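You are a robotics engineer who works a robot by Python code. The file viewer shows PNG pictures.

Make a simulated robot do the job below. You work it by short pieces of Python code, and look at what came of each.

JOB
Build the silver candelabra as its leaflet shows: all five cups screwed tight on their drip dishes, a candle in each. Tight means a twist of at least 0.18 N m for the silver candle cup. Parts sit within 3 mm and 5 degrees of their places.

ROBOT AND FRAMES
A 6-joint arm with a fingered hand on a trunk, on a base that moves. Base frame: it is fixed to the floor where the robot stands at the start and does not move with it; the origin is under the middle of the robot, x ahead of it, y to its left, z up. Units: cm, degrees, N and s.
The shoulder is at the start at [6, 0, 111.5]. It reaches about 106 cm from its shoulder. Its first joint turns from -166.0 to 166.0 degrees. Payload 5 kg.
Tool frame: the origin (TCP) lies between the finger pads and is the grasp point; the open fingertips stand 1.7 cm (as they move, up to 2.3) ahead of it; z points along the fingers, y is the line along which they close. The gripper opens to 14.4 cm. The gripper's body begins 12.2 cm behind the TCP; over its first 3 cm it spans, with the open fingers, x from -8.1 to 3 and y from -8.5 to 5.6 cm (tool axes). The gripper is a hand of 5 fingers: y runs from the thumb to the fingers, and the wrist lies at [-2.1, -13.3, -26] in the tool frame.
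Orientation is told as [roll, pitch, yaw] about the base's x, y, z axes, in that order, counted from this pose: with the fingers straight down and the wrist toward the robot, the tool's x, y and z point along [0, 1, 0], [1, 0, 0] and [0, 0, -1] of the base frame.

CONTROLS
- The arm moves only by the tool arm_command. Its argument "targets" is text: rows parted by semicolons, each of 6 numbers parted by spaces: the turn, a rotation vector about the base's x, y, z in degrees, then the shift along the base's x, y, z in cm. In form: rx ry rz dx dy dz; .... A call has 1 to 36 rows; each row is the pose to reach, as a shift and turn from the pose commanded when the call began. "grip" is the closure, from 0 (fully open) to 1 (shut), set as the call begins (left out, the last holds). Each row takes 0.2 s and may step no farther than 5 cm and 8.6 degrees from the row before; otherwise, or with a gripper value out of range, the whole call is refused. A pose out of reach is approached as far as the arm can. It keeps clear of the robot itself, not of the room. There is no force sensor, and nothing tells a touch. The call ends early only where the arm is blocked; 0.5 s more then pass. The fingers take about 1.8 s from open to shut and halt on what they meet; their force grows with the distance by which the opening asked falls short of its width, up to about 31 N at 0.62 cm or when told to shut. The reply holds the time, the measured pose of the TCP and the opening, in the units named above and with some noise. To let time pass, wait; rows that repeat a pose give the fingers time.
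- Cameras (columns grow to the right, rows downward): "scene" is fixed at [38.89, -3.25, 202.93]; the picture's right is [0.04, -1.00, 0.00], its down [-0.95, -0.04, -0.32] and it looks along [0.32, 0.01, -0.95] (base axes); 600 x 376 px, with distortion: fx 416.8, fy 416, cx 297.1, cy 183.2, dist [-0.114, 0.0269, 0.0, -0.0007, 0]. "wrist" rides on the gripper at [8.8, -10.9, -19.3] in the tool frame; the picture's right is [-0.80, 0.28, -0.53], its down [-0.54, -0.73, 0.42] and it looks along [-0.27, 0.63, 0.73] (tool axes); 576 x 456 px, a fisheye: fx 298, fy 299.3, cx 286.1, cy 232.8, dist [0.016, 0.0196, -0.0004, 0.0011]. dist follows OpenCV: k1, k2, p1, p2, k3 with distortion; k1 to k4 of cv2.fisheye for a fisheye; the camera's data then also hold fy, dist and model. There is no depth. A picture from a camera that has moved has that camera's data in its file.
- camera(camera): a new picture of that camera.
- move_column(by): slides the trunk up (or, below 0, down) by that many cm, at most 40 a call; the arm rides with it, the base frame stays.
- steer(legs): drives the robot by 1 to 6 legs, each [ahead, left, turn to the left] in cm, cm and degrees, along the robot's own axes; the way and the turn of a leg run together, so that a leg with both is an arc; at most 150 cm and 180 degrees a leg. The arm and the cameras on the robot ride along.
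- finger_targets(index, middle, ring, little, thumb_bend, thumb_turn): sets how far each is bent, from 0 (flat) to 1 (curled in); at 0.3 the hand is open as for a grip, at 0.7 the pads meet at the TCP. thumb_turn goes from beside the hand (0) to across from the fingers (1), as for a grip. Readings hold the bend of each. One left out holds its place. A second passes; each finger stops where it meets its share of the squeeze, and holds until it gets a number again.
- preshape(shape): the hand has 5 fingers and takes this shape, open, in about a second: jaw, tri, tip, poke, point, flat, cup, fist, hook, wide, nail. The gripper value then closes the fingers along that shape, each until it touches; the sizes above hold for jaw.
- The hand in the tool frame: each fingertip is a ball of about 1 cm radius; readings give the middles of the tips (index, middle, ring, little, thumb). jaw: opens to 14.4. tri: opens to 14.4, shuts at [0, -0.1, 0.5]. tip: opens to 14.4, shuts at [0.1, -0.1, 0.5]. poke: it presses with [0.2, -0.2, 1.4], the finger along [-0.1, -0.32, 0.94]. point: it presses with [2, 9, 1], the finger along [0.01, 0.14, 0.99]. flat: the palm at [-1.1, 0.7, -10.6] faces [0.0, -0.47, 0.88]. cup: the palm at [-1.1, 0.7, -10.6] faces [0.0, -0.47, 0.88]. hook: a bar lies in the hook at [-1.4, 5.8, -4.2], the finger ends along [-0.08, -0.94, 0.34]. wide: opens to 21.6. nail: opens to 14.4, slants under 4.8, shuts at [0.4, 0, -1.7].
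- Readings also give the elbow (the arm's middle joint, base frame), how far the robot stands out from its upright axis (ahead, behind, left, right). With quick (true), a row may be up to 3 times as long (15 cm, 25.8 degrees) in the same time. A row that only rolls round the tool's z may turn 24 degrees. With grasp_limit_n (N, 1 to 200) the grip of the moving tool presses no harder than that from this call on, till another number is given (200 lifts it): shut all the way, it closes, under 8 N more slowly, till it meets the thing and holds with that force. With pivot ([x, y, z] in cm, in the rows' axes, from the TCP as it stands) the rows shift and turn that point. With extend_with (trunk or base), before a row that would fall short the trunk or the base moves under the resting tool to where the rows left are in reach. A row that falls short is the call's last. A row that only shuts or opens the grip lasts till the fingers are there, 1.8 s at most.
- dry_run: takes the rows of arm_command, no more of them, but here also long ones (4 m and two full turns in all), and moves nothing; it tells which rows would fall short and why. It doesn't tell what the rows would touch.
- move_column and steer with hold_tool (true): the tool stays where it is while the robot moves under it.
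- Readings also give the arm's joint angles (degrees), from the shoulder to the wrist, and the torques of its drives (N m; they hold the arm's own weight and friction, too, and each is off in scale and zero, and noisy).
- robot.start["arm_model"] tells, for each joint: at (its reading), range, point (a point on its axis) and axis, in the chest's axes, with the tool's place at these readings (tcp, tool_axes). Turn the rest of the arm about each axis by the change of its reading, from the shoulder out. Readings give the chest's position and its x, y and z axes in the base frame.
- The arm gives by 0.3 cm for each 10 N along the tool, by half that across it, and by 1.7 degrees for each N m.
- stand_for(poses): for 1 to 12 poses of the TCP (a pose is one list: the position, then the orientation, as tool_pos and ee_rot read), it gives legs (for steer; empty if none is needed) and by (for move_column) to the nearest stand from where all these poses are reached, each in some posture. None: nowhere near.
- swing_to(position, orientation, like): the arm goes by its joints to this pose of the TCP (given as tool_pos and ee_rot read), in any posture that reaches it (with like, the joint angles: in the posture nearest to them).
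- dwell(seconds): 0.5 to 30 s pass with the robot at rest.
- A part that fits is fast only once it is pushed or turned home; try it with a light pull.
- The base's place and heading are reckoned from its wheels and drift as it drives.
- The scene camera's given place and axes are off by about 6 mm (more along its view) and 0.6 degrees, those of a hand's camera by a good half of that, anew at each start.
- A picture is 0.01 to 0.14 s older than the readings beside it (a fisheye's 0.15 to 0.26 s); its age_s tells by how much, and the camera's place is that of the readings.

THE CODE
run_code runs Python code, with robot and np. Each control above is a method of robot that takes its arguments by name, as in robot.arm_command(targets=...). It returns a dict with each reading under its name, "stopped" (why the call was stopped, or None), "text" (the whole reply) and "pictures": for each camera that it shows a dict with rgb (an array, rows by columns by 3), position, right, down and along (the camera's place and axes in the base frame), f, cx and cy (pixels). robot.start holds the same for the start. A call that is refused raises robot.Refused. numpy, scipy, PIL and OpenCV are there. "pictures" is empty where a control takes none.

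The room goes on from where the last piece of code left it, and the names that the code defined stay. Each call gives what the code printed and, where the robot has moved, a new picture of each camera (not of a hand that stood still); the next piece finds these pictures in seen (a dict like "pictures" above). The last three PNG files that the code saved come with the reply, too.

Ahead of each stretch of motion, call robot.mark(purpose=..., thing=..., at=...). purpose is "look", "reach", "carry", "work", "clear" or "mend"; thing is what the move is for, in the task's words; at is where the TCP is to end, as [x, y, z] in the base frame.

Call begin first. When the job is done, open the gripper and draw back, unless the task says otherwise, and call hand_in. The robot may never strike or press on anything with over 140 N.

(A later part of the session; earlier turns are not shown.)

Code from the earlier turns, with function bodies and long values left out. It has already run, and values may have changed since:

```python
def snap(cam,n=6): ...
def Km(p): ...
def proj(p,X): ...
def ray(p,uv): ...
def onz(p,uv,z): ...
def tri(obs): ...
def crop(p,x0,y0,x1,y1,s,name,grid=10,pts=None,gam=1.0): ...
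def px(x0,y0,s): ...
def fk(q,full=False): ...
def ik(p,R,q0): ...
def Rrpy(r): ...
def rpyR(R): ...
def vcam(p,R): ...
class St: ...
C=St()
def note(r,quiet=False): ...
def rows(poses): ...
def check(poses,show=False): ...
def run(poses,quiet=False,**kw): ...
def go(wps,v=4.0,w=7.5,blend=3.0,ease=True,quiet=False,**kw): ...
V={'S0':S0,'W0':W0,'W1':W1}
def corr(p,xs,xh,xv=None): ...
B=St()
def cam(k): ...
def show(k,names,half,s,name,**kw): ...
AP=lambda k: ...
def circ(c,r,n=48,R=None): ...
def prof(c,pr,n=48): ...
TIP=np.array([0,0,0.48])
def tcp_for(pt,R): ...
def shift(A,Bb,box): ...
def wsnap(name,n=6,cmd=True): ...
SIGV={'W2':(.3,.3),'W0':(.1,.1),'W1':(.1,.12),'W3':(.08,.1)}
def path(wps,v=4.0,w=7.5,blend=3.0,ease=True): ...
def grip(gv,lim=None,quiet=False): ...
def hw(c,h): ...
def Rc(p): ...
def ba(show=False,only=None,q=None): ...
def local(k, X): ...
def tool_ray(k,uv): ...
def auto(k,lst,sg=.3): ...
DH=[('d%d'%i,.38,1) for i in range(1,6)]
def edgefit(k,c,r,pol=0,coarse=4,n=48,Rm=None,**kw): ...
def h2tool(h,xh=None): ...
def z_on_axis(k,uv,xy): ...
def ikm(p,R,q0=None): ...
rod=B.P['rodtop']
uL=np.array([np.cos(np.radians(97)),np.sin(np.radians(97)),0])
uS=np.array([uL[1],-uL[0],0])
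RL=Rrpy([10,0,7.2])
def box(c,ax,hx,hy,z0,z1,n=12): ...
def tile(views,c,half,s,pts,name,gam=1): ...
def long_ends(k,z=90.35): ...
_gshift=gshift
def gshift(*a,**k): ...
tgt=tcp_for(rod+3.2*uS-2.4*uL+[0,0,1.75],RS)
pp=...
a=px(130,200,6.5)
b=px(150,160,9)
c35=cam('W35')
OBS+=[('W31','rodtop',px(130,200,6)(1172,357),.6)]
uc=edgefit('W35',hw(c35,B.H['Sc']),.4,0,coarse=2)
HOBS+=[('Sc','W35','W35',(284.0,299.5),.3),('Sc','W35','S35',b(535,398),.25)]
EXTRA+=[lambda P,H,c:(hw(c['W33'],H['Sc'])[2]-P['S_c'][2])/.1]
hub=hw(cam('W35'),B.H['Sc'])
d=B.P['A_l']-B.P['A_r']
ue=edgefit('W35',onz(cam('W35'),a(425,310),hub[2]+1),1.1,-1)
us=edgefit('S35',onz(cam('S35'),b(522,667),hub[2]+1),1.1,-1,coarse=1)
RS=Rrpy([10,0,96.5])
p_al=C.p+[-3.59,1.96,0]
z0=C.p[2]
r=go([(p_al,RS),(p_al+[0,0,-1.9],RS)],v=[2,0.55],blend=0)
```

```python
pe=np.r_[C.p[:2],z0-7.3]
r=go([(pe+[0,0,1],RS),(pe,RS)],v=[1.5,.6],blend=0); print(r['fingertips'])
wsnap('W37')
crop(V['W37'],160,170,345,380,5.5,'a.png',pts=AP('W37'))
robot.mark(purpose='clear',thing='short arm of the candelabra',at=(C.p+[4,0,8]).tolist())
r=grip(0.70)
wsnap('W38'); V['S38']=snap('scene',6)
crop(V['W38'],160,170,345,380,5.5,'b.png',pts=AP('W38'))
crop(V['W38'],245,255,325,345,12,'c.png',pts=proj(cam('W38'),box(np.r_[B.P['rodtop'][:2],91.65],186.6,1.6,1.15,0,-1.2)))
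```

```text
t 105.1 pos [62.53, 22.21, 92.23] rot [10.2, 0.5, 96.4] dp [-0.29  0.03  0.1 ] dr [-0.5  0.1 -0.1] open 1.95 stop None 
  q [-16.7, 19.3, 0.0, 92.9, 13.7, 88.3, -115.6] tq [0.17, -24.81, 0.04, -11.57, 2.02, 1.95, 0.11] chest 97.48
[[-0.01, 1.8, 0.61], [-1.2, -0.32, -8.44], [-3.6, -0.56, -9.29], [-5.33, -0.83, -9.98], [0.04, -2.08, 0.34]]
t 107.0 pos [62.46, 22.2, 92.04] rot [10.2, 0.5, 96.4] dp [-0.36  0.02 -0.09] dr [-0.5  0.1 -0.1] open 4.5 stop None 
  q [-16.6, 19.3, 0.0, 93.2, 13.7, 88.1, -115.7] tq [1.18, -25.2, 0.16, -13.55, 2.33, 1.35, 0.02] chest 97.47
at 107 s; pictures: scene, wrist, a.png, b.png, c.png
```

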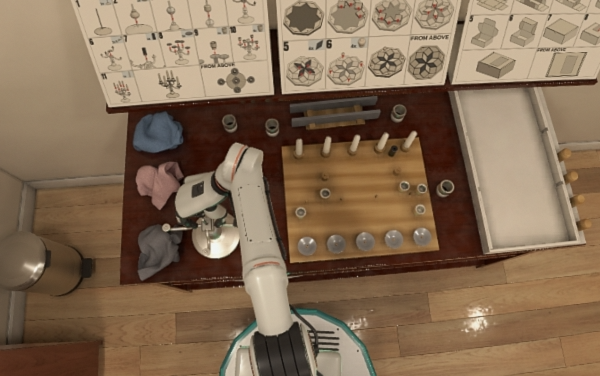

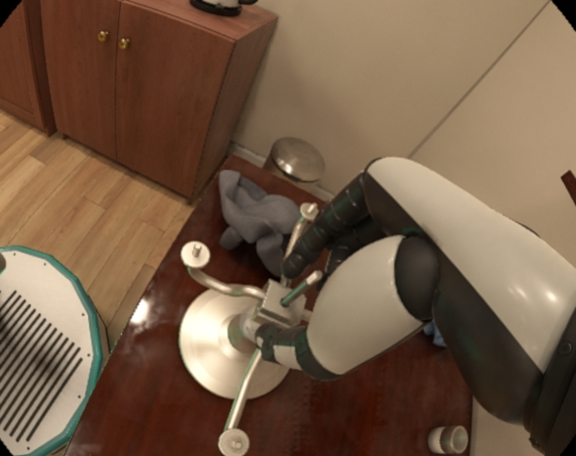

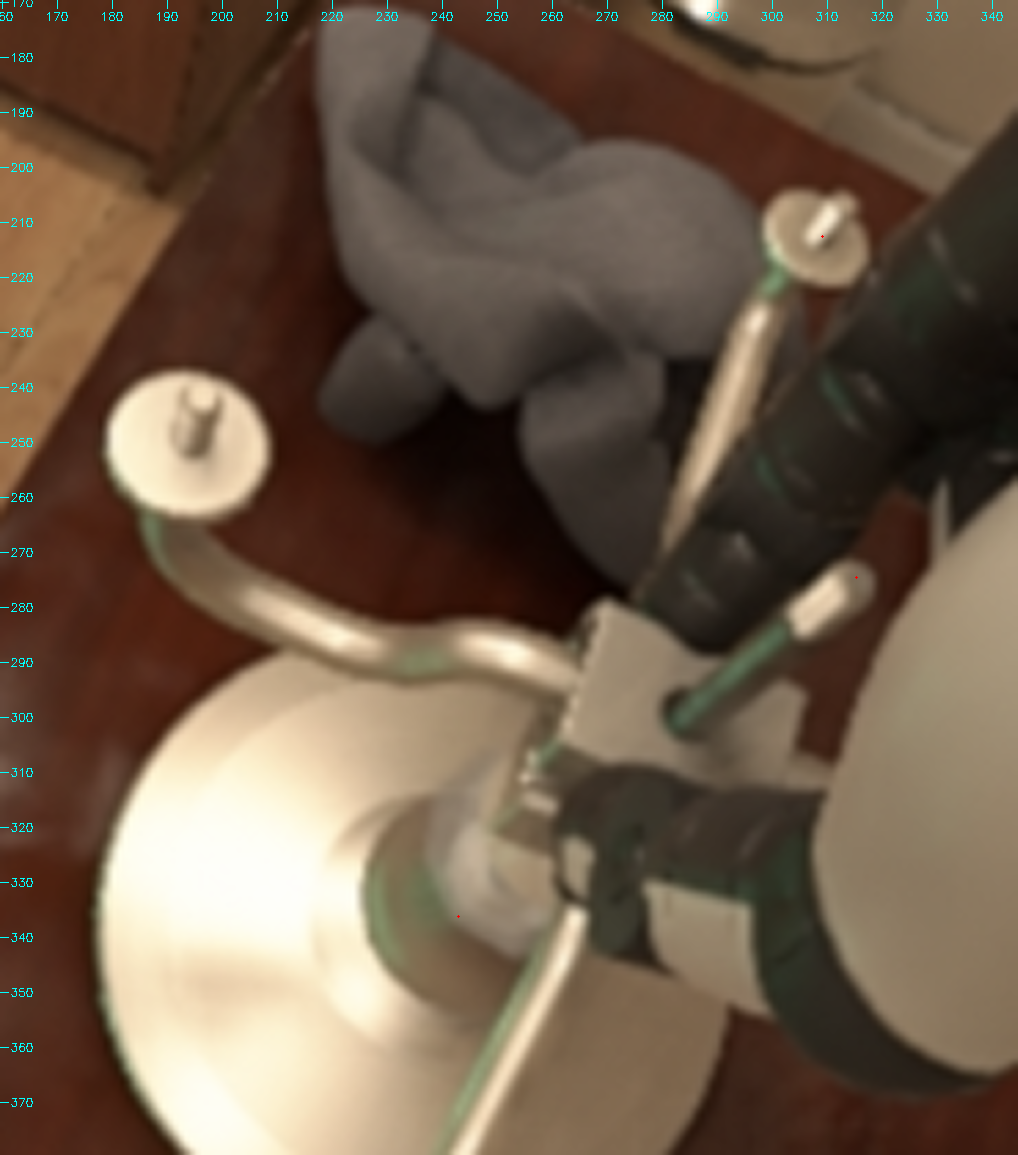

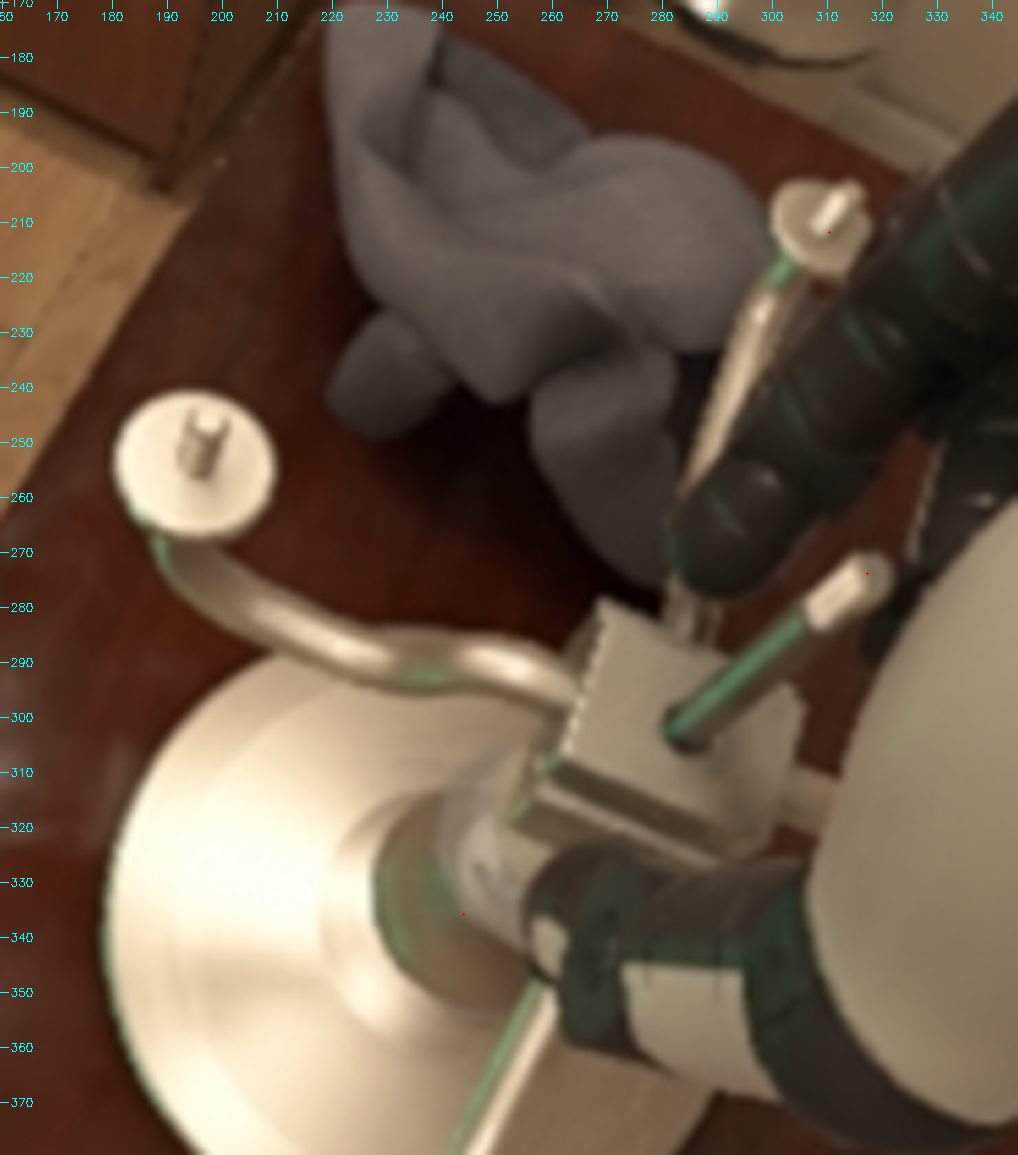

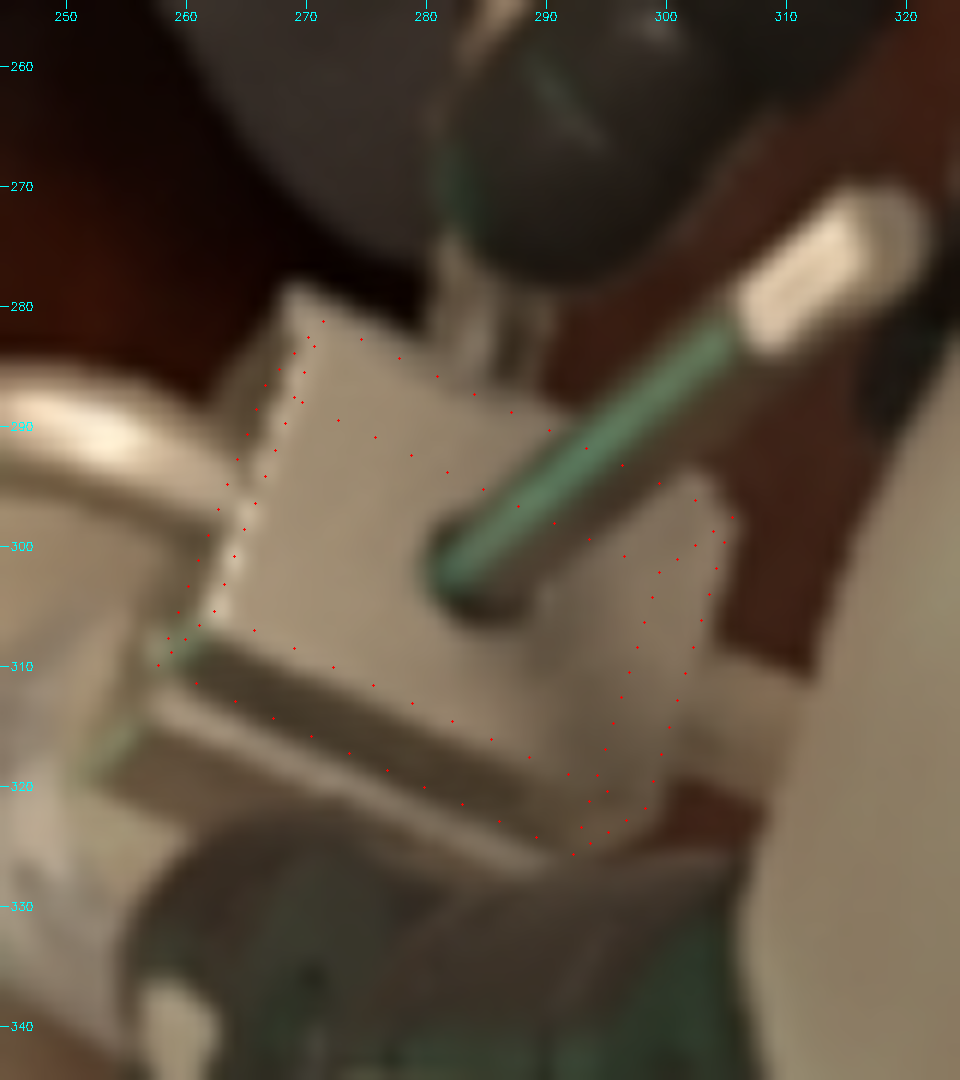

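```python
def hand_caps(s):
    return [((0,s,.5),(0.2,.6*s+2.1,-2.0),.9,1.05),((0.2,.6*s+2.1,-2.0),(.8,.2*s+4.4,-5.8),1.05,1.15),((.8,.2*s+4.4,-5.8),(1.8,3.9,-10.5),1.15,1.4),
    ((-1.2,4.8,-3.1),(-1.4,.8,-2.9),1.1,1.05),((-1.2,4.8,-3.1),(-.7,4.3,-10.3),1.1,1.3),((-1.4,.8,-2.9),(-1.25,-.5,-7),1.0,.9),
    ((-3.7,4.5,-3.9),(-3.7,.5,-4),1.1,1.05),((-3.7,4.5,-3.9),(-3.3,4,-10.5),1.1,1.3),
    ((-6.3,3.6,-5.4),(-5.7,0,-5.6),1.1,1.0),((-6.3,3.6,-5.4),(-6.6,3,-11.5),1.1,1.4),
    ((0,-s,.4),(0,-s*.9-1.7,-2.0),.95,1.25),((0,-s*.9-1.7,-2.0),(0,-.45*s-4.0,-6),1.25,1.5),((0,-.45*s-4.0,-6),(0,-4.5,-11),1.9,2.5),
    ((-1,2,-12),(-1.5,-6,-18),3.5,3.8),((-4.5,1.5,-12),(-3.5,-6,-18),3.3,3.8),((-2.1,-6.5,-18),(-2.1,-13.3,-26),4.3,4.8),((0,-8,-19),(8.8,-10.9,-19.3),1,2.2)]
def hand_pts(s):
    P=[];Rr=[];I=[]
    for i,(a_,b_,r0,r1) in enumerate(hand_caps(s)):
        for t in np.linspace(0,1,6): P.append(np.array(a_)*(1-t)+np.array(b_)*t); Rr.append(r0*(1-t)+r1*t); I.append(i)
    return np.array(P),np.array(Rr),np.array(I)
def clearance(p,R,s,cyls,skip=()):
    P,Rr,I=hand_pts(s); W=p+P@R.T; best=(99,None,None)
    for n,(c,r,z0,z1) in cyls.items():
        dr=np.hypot(W[:,0]-c[0],W[:,1]-c[1])-r; dz=np.maximum(z0-W[:,2],W[:,2]-z1)
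        d=np.where((dr>0)&(dz>0),np.hypot(dr,dz),np.maximum(dr,dz))-Rr
        for i in skip: d[I==i]=99
        if d.min()<best[0]: best=(round(d.min(),2),n,int(I[d.argmin()]))
    # ledge
    f=(W[:,0]-91.7)*.992+W[:,1]*.122; dl=np.hypot(np.maximum(np.maximum(W[:,2]-111.5,0)*.36-f,0),np.maximum(108.8-W[:,2],0))-Rr
    if dl.min()<best[0]: best=(round(dl.min(),2),'ledge',int(I[dl.argmin()]))
    return best
P,Rr,I=hand_pts(1.95)
im=crop(V['S35'],165,125,270,220,10,'a.png',pts=np.vstack([proj(cam('S35'),V['W35']['tp']+(P+Rr[:,None]*np.array(d))@V['W35']['tR'].T) for d in [(0,0,0),(0,1,0),(0,-1,0)]]))
crop(V['W35'],240,140,480,390,5,'b.png',pts=proj(cam('W35'),V['W35']['tp']+P[I<13]@V['W35']['tR'].T))
CY={k:(B.P[k],1.0,76,89.4) for k in ['k1','k2','k3','k4','k5']}
CY.update({k:(B.P[k],1.6,76,80.6) for k in ['c1','c2','c3','c4','c5']}); CY['c3']=(B.P['c3']+[-.55,-.1,0],1.6,76,80.6); CY['Sblock']=(B.P['S_c'],1.2,76,80.5)
for k in ['k1','k2','k3','k4','k5']: print(k,B.P[k].round(2))
pt=B.P['blk']+[0,0,-1.3]
for roll in (20,30,40):
    print(roll,[(yaw,clearance(tcp_for(pt,Rrpy([roll,0,yaw])),Rrpy([roll,0,yaw]),2.4,CY)) for yaw in (-45,-55,-65,-75)], ikm(tcp_for(pt,Rrpy([roll,0,-65])),Rrpy([roll,0,-65]))[0].round(0))
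```

```text
k1 [90.15 -1.9  89.17]
k2 [ 91.45 -10.55  89.1 ]
k3 [ 92.29 -19.16  89.28]
k4 [ 93.72 -27.98  89.17]
k5 [ 94.91 -36.7   89.17]
20 [(-45, (np.float64(-1.88), 'k5', 1)), (-55, (np.float64(-1.17), 'k5', 1)), (-65, (np.float64(-0.32), 'k5', 1)), (-75, (np.float64(0.44), 'k5', 1))] [ 18.  38.   0.  84. -47.  27.  79.]
30 [(-45, (np.float64(-1.22), 'k5', 1)), (-55, (np.float64(-0.43), 'k5', 1)), (-65, (np.float64(0.25), 'k5', 1)), (-75, (np.float64(0.61), 'Sblock', 6))] [ 20.  36.   0.  92. -53.  12.  98.]
40 [(-45, (np.float64(-0.76), 'k5', 1)), (-55, (np.float64(-0.07), 'k5', 1)), (-65, (np.float64(0.05), 'Sblock', 6)), (-75, (np.float64(-0.38), 'Sblock', 6))] [  23.   35.    0.   98.  191.    6. -139.]
at 107 s; pictures: a.png, b.png
```

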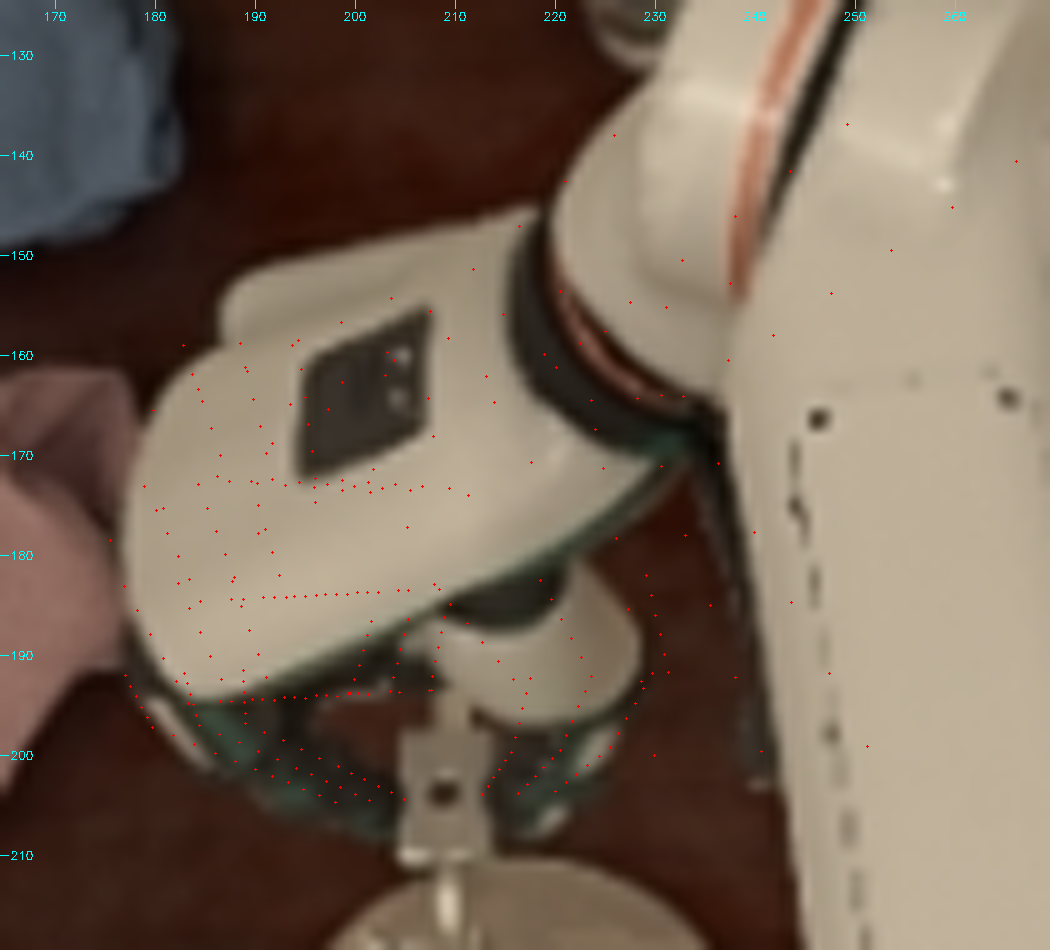

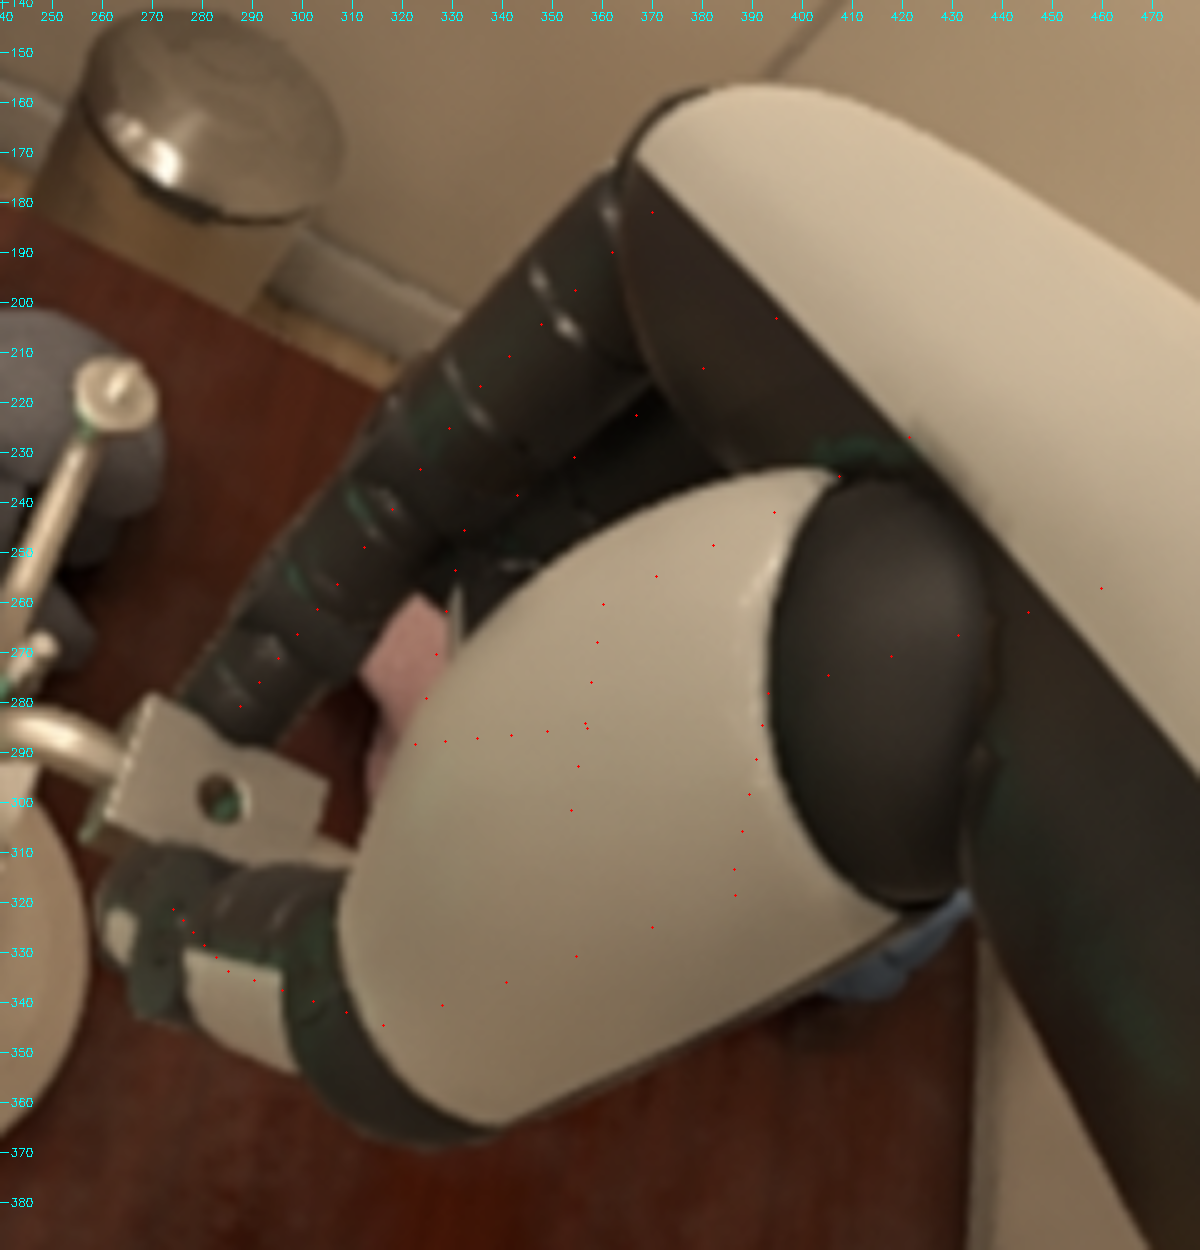

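```python
_hc=hand_caps
def hand_caps(s):
    c=list(_hc(s)); DIP=(0.3,.7*s+2.6,-1.3); IP=(0,-.9*s-2.0,-1.0)
    c[0]=((0,s,.5),DIP,.9,1.05); c[1]=(DIP,(.9,.2*s+4.8,-5.0),1.05,1.15); c[2]=((.9,.2*s+4.8,-5.0),(1.8,3.9,-10.5),1.15,1.4)
    c[10]=((0,-s,.4),IP,.95,1.2); c[11]=(IP,(0,-.45*s-3.9,-5.3),1.2,1.5); c[12]=((0,-.45*s-3.9,-5.8),(0,-3.8,-11),1.9,2.3)
    return c
pt=B.P['blk']+[0,0,-1.1]
for roll in (18,22,26,30):
    print(roll,[(yaw,)+clearance(tcp_for(pt,Rrpy([roll,0,yaw])),Rrpy([roll,0,yaw]),2.45,CY) for yaw in (-68,-73,-78,-83,-88)], ikm(tcp_for(pt,Rrpy([roll,0,-78])),Rrpy([roll,0,-78]))[0].round(0))
```

```text
18 [(-68, np.float64(-0.77), 'k5', 1), (-73, np.float64(-0.39), 'k5', 1), (-78, np.float64(-0.03), 'k5', 0), (-83, np.float64(0.13), 'k4', 10), (-88, np.float64(-0.19), 'k4', 10)] [ 14.  40.   0.  79. -57.  43.  91.]
22 [(-68, np.float64(-0.6), 'k5', 1), (-73, np.float64(-0.27), 'k5', 0), (-78, np.float64(0.09), 'k5', 0), (-83, np.float64(0.19), 'k4', 10), (-88, np.float64(-0.12), 'k4', 10)] [ 15.  39.   0.  84. -59.  37.  99.]
26 [(-68, np.float64(-0.5), 'k5', 0), (-73, np.float64(-0.16), 'k5', 0), (-78, np.float64(0.2), 'k5', 0), (-83, np.float64(0.25), 'k4', 10), (-88, np.float64(-0.05), 'k4', 10)] [ 15.  37.   0.  87. -64.  31. 108.]
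30 [(-68, np.float64(-0.4), 'k5', 0), (-73, np.float64(-0.06), 'k5', 0), (-78, np.float64(0.31), 'k5', 0), (-83, np.float64(0.3), 'k4', 10), (-88, np.float64(0.0), 'k4', 10)] [ 16.  36.   0.  91. -70.  26. 120.]
at 107 s; pictures: none, as the robot has not moved
```

```python
RK=Rrpy([28,0,-80])
g=tcp_for(B.P['blk']+[-.1,0,-1.15],RK)
pre=g-RK[:,2]*5.5
robot.mark(purpose='reach',thing='black sleeve',at=g.tolist())
pp=path([(C.p+[3,0,7],RS),((72,3,100),Rrpy([12,0,35])),((80,-18,96),Rrpy([20,0,-35])),(pre+[-2,1.5,3.5],RK),(pre,RK)],v=4.2,blend=3); check(pp,True)
print(min([clearance(p,R,2.4,CY) for p,R in pp]), min([clearance(g-RK[:,2]*t,RK,2.25,CY) for t in np.arange(0,5.5,.25)]))
r=run(pp,grip=0.83); print(r['fingertips'])
wsnap('W39'); V['S39']=snap('scene',8); SIGV['W39']=(.12,.12)
crop(V['W39'],170,200,360,380,6.5,'a.png',pts=AP('W39'),gam=.7)
crop(V['S39'],150,175,270,270,10,'b.png')
```

```text
check: rows 31 max step 18.5 end [ 16.  30.   0.  93. -62.  32. 108.] min|J6| 24.0 ok
(np.float64(3.02), 'k5', 0) (np.float64(0.55), 'k5', 0)
t 114.3 pos [89.46, -32.52, 85.53] rot [28.0, 0.3, -79.6] dp [ 0.04  0.01 -0.02] dr [0.3 0.1 0.4] open 2.42 stop None 
  q [16.3, 29.0, 0.0, 94.0, -62.3, 31.1, 108.3] tq [0.34, -30.01, -0.09, -15.1, -1.64, -0.88, -0.03] chest 97.55
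[[0.04, 2.25, 0.47], [-1.22, -0.55, -6.68], [-3.56, -0.99, -7.92], [-5.16, -1.18, -8.83], [0.01, -2.32, 0.41]]
at 114 s; pictures: scene, wrist, a.png, b.png
```

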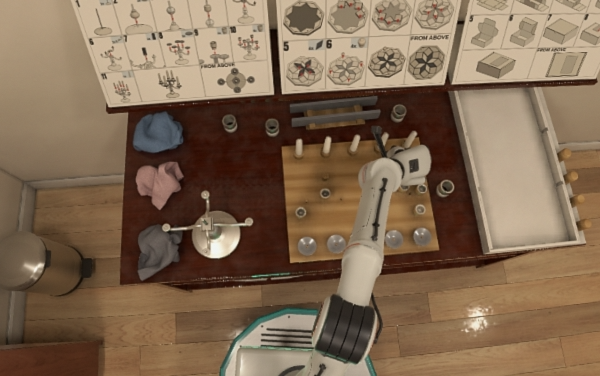

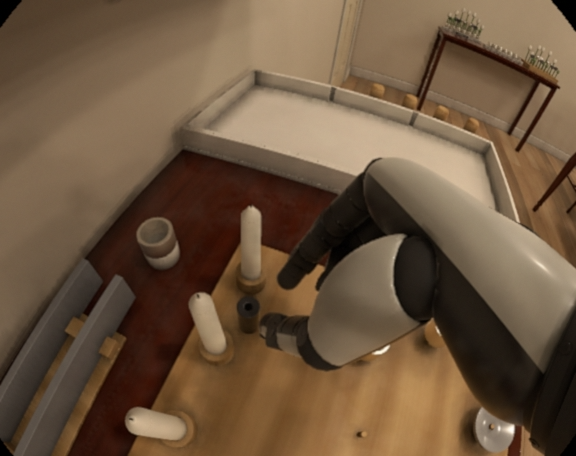

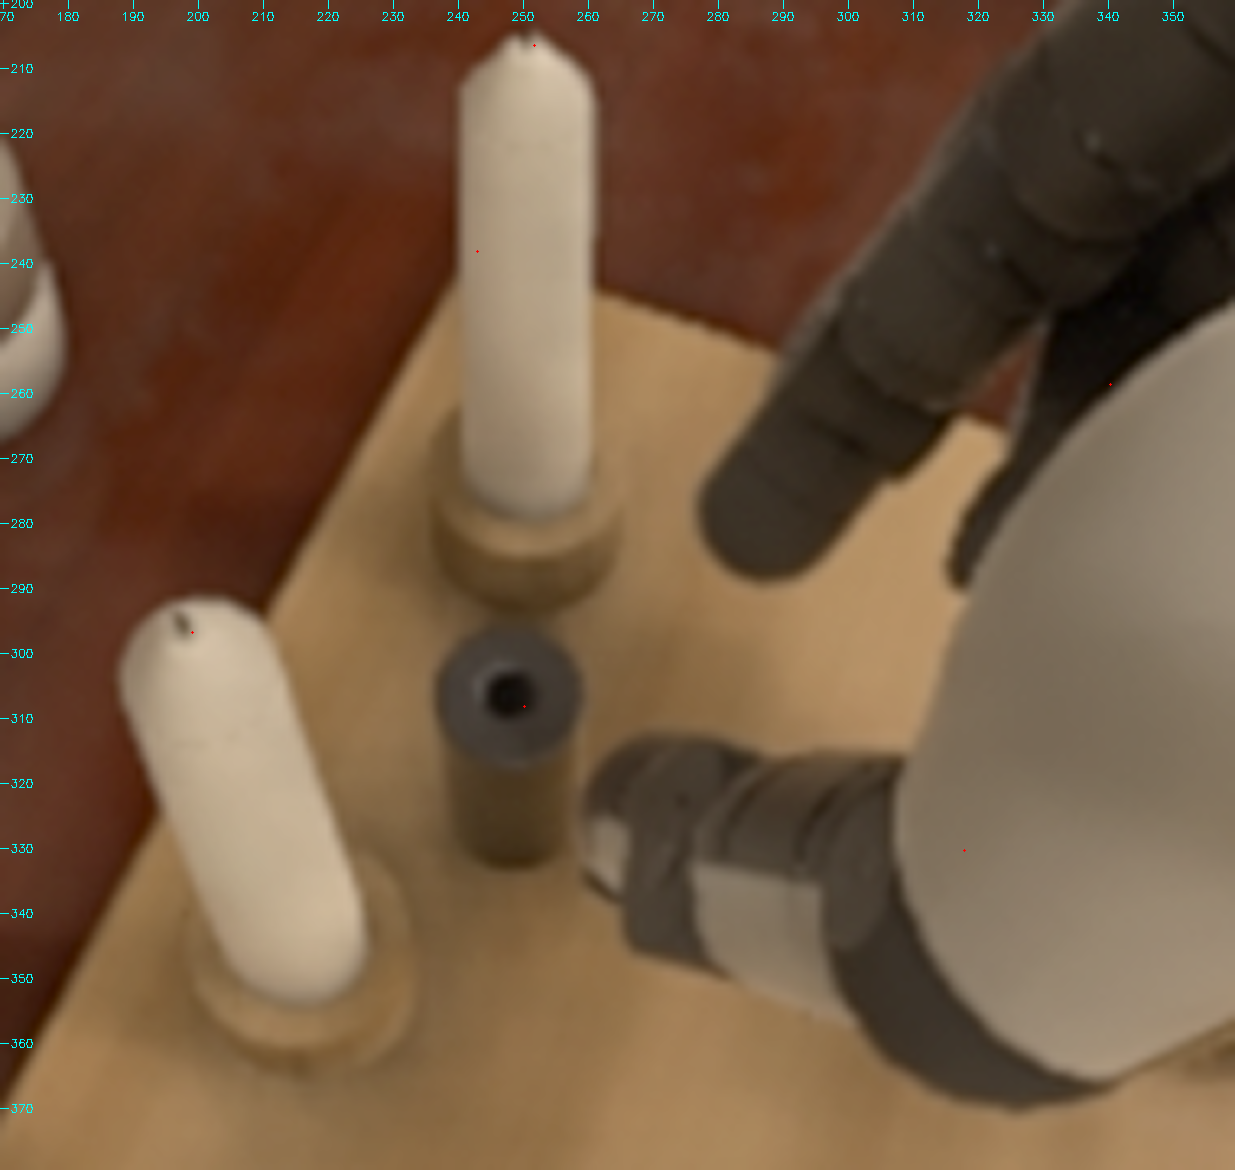

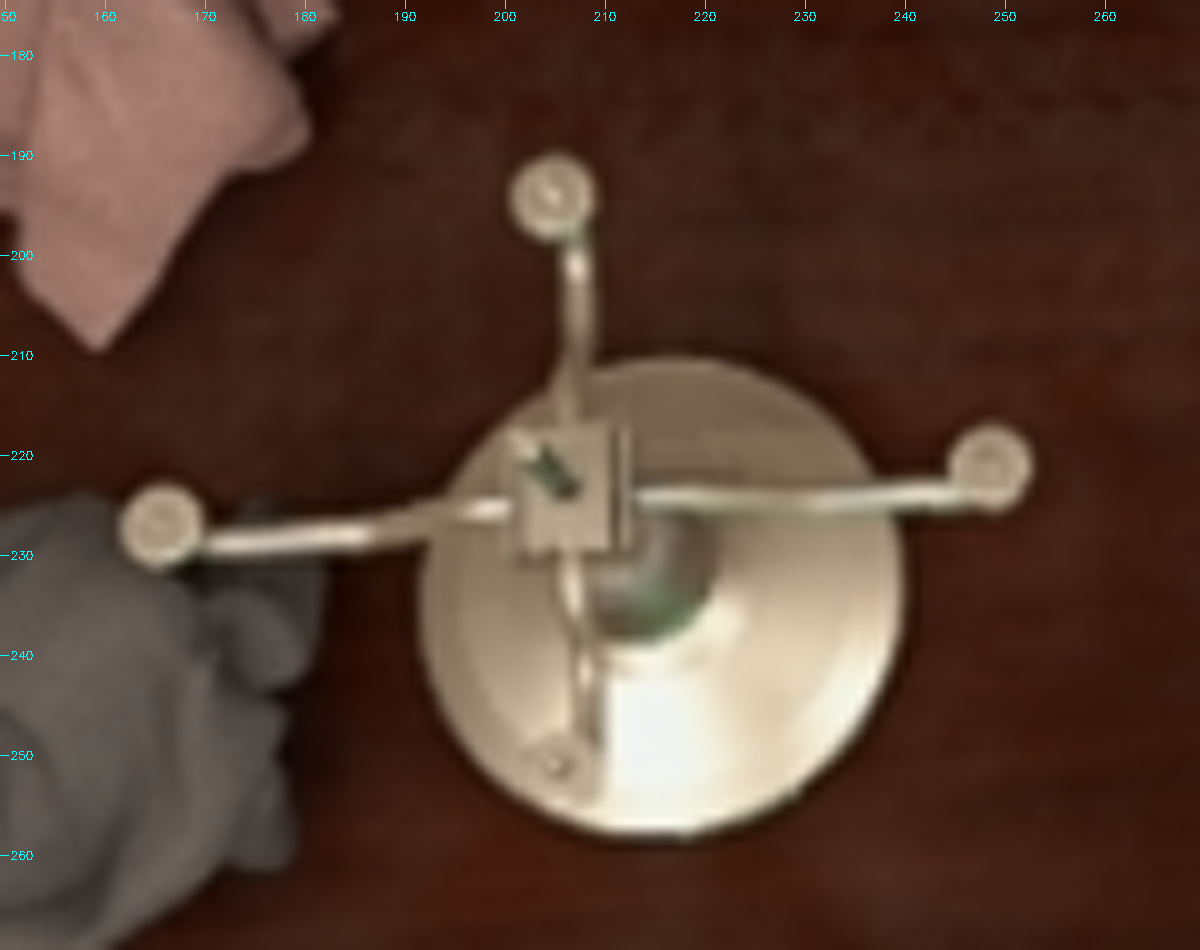

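```python
a=px(170,200,6.5)
u=edgefit('W39',B.P['blk'],1.0,0,chan=[1,0,-.9]); print(u,a(510,695))
OBS+=[('W39','blk',a(509,696),.25),('W39','k5',a(527,45),.6),('W39','k4',a(182,630),.6),('W34','blk',px(130,200,6.5)(1124,193),.5),('W34','S_c',px(130,200,6.5)(1005,646),.6)]
SIGV['W34']=(.12,.12); auto('W39',DH)
ba(only=['blk','k4','k5']); print(B.xv['W39'].round(2))
bl=local('W39',B.P['blk']); print(bl)
g=tcp_for(bl+[-.08,0,-1.15],RK)
r=go([(g-RK[:,2]*2.5,RK),(g,RK)],v=[2,1.2],blend=1)
wsnap('W40'); SIGV['W40']=(.12,.12)
crop(V['W40'],200,200,360,380,6.5,'a.png',pts=np.vstack([AP('W40'),proj(cam('W40'),[V['W40']['tp']+V['W40']['tR']@TIP+[0,0,z] for z in (0,1.15)])]),gam=.7)
```

```text
(array([247.80545461, 306.51450334]), np.float64(1.0775277835500359), np.float64(0.13058929596739935), 42) (247.96153846153845, 306.4230769230769)
   d4 [-2.4 -0.2] [ 0.5   0.22 48.  ] False
   d5 [ 4.2 -0.4] [1.18 0.2  0.  ] False
xs [ 0.13 -0.1   0.48 -0.24  0.15 -0.6 ] xh [-0.04 -0.08  0.12  0.11  0.03  0.09] sd [0.07 0.09 0.13 0.08 0.07 0.06] rms 0.39
blk [ 92.41 -32.06  81.36] [0.12 0.08 0.21]
k4 [ 93.67 -27.94  89.16] [0.13 0.09 0.2 ]
k5 [ 94.83 -36.63  89.17] [0.14 0.13 0.21]
[-0.09  0.01 -0.    0.02  0.04 -0.02]
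[ 92.58110583 -32.0744323   81.43280268]
t 116.0 pos [92.26, -32.05, 80.59] rot [28.0, 0.3, -79.6] dp [-0.02  0.06 -0.12] dr [0.3 0.1 0.4] open 2.43 stop None 
  q [15.2, 36.4, 0.0, 89.5, -67.5, 30.1, 115.4] tq [1.52, -32.0, -0.24, -14.44, -1.57, -0.71, -0.06] chest 97.55
at 116 s; pictures: scene, wrist, a.png
```

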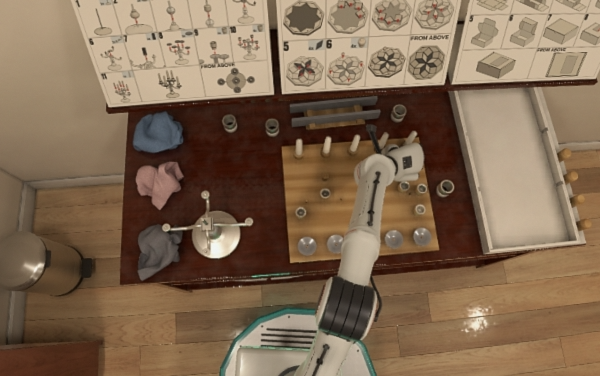

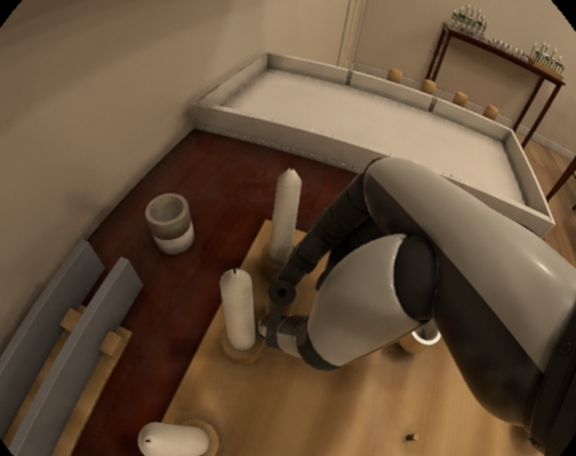

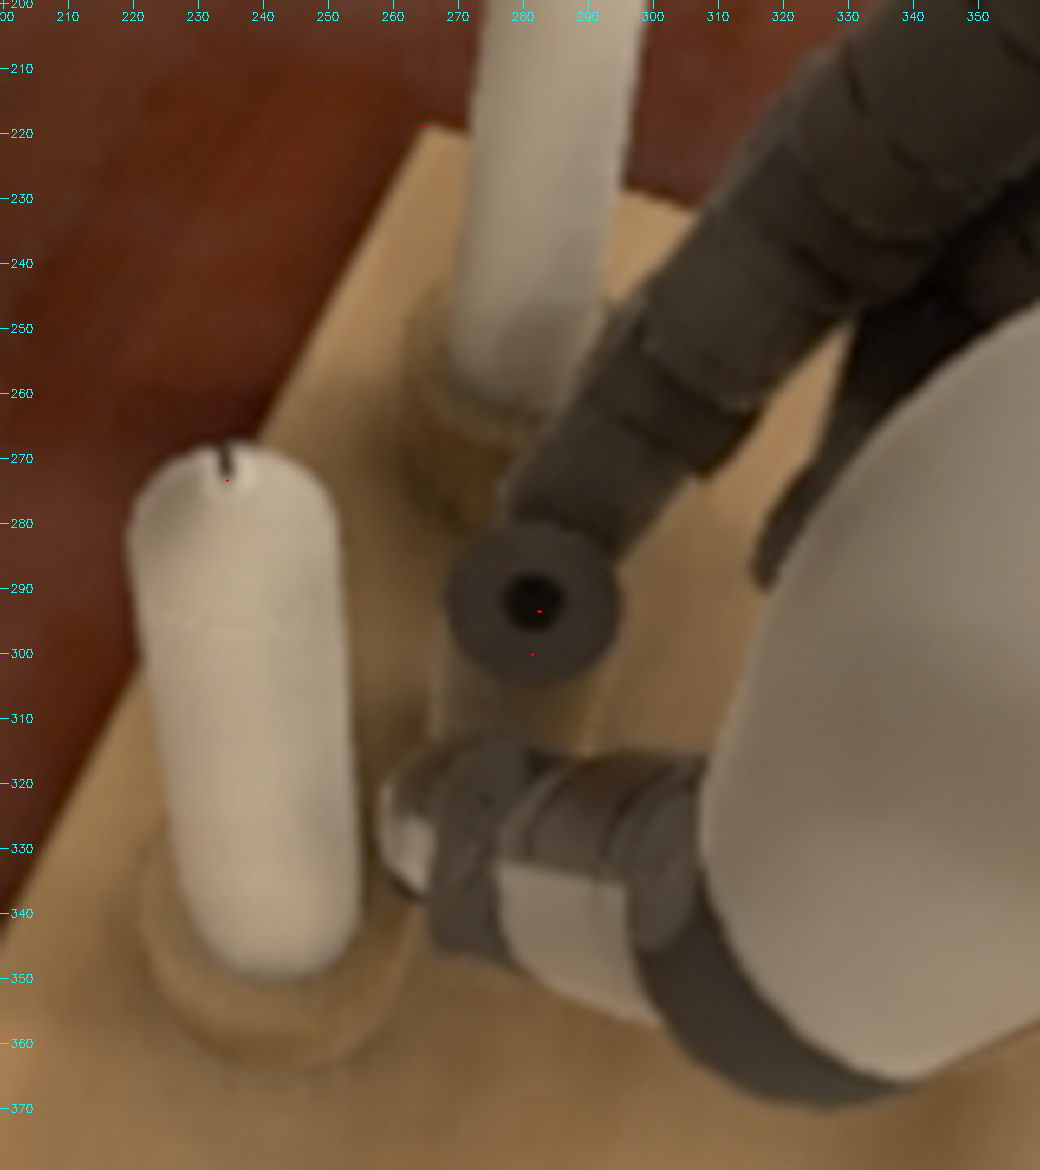

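```python
a=px(200,200,6.5)
OBS+=[('W40','blk',a(533,603),.25),('W40','k4',a(227,478),.6),('W40','bBR',a(428,128),.6)]
r=grip(1.0,10); print(r['fingertips'])
wsnap('W41'); print(gshift(V['W40'],V['W41'],(270,283,294,304)))
RK2=Rrpy([28,0,20]); sd=np.array([np.sin(np.radians(20)),-np.cos(np.radians(20)),0])
tgt=tcp_for(rod+2.6*sd+[0,0,4.75-1.15+.7],RK2)
robot.mark(purpose='carry',thing='black sleeve',at=[62.9,22.1,95.7])
pp=path([(C.p+[-.6,0,2.5],RK),(C.p+[-5,0,10],RK),((74,-6,101),Rrpy([28,0,-25])),(tgt+3*sd,RK2),(tgt,RK2)],v=[1.5,3,4,4,4],blend=2); check(pp,True)
print(min([clearance(p,R,1.8,CY) for p,R in pp]))
```

```text
t 117.1 pos [92.25, -32.07, 80.55] rot [28.0, 0.3, -79.6] dp [-0.03  0.04 -0.16] dr [0.3 0.1 0.4] open 1.77 stop None 
  q [15.2, 36.4, 0.0, 89.6, -67.6, 30.1, 115.5] tq [0.47, -32.63, 0.13, -14.39, -1.61, -0.72, -0.01] chest 97.55
[[0.13, 1.83, 0.52], [-1.21, -0.47, -7.4], [-3.52, -1.04, -8.52], [-5.1, -0.92, -9.43], [0.05, -1.88, 0.4]]
(array([-0.85,  0.31], dtype=float32), 0.96)
check: rows 24 max step 17.2 end [-11.  -8.   0. 117.  30.  50. -37.] min|J6| 22.0 ok
(np.float64(0.52), 'k5', 0)
at 117 s; pictures: scene, wrist
```

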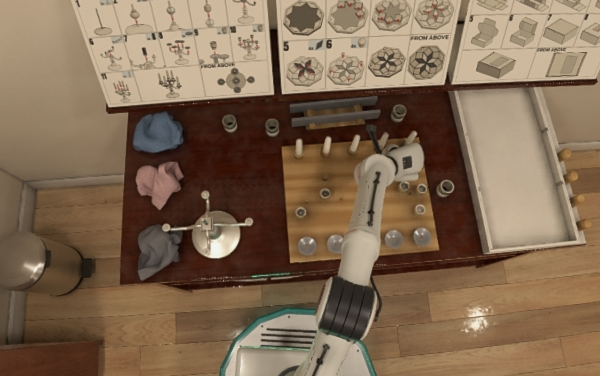

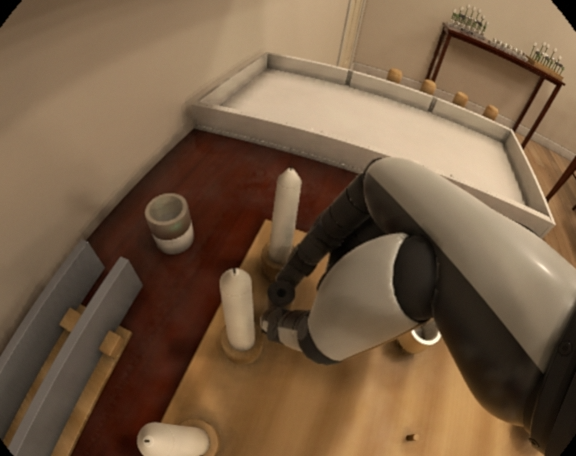

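```python
r=run(pp); print(r['fingertips'])
wsnap('W42'); V['S42']=snap('scene',8); SIGV['W42']=(.15,.15)
crop(V['W42'],225,270,310,345,13,'a.png',pts=AP('W42'),gam=.7,grid=5)
crop(V['W42'],100,200,380,440,4.5,'c.png',pts=AP('W42'))
crop(V['S42'],190,195,225,230,28,'b.png',grid=5,gam=.7)
```

```text
t 122.9 pos [63.65, 19.65, 101.66] rot [28.1, 0.0, 20.2] dp [-0.18  0.1  -0.27] dr [0.1 0.  0.2] open 1.6 stop None 
  q [-11.4, -8.6, 0.0, 117.0, 29.9, 49.9, -37.1] tq [1.44, -16.18, 0.25, -16.74, 1.79, -0.57, 0.0] chest 97.47
[[0.06, 1.96, 0.55], [-1.11, -0.27, -8.3], [-3.51, -0.61, -9.28], [-5.18, -0.81, -9.96], [0.11, -1.85, 0.42]]
at 123 s; pictures: scene, wrist, a.png, c.png, b.png
```

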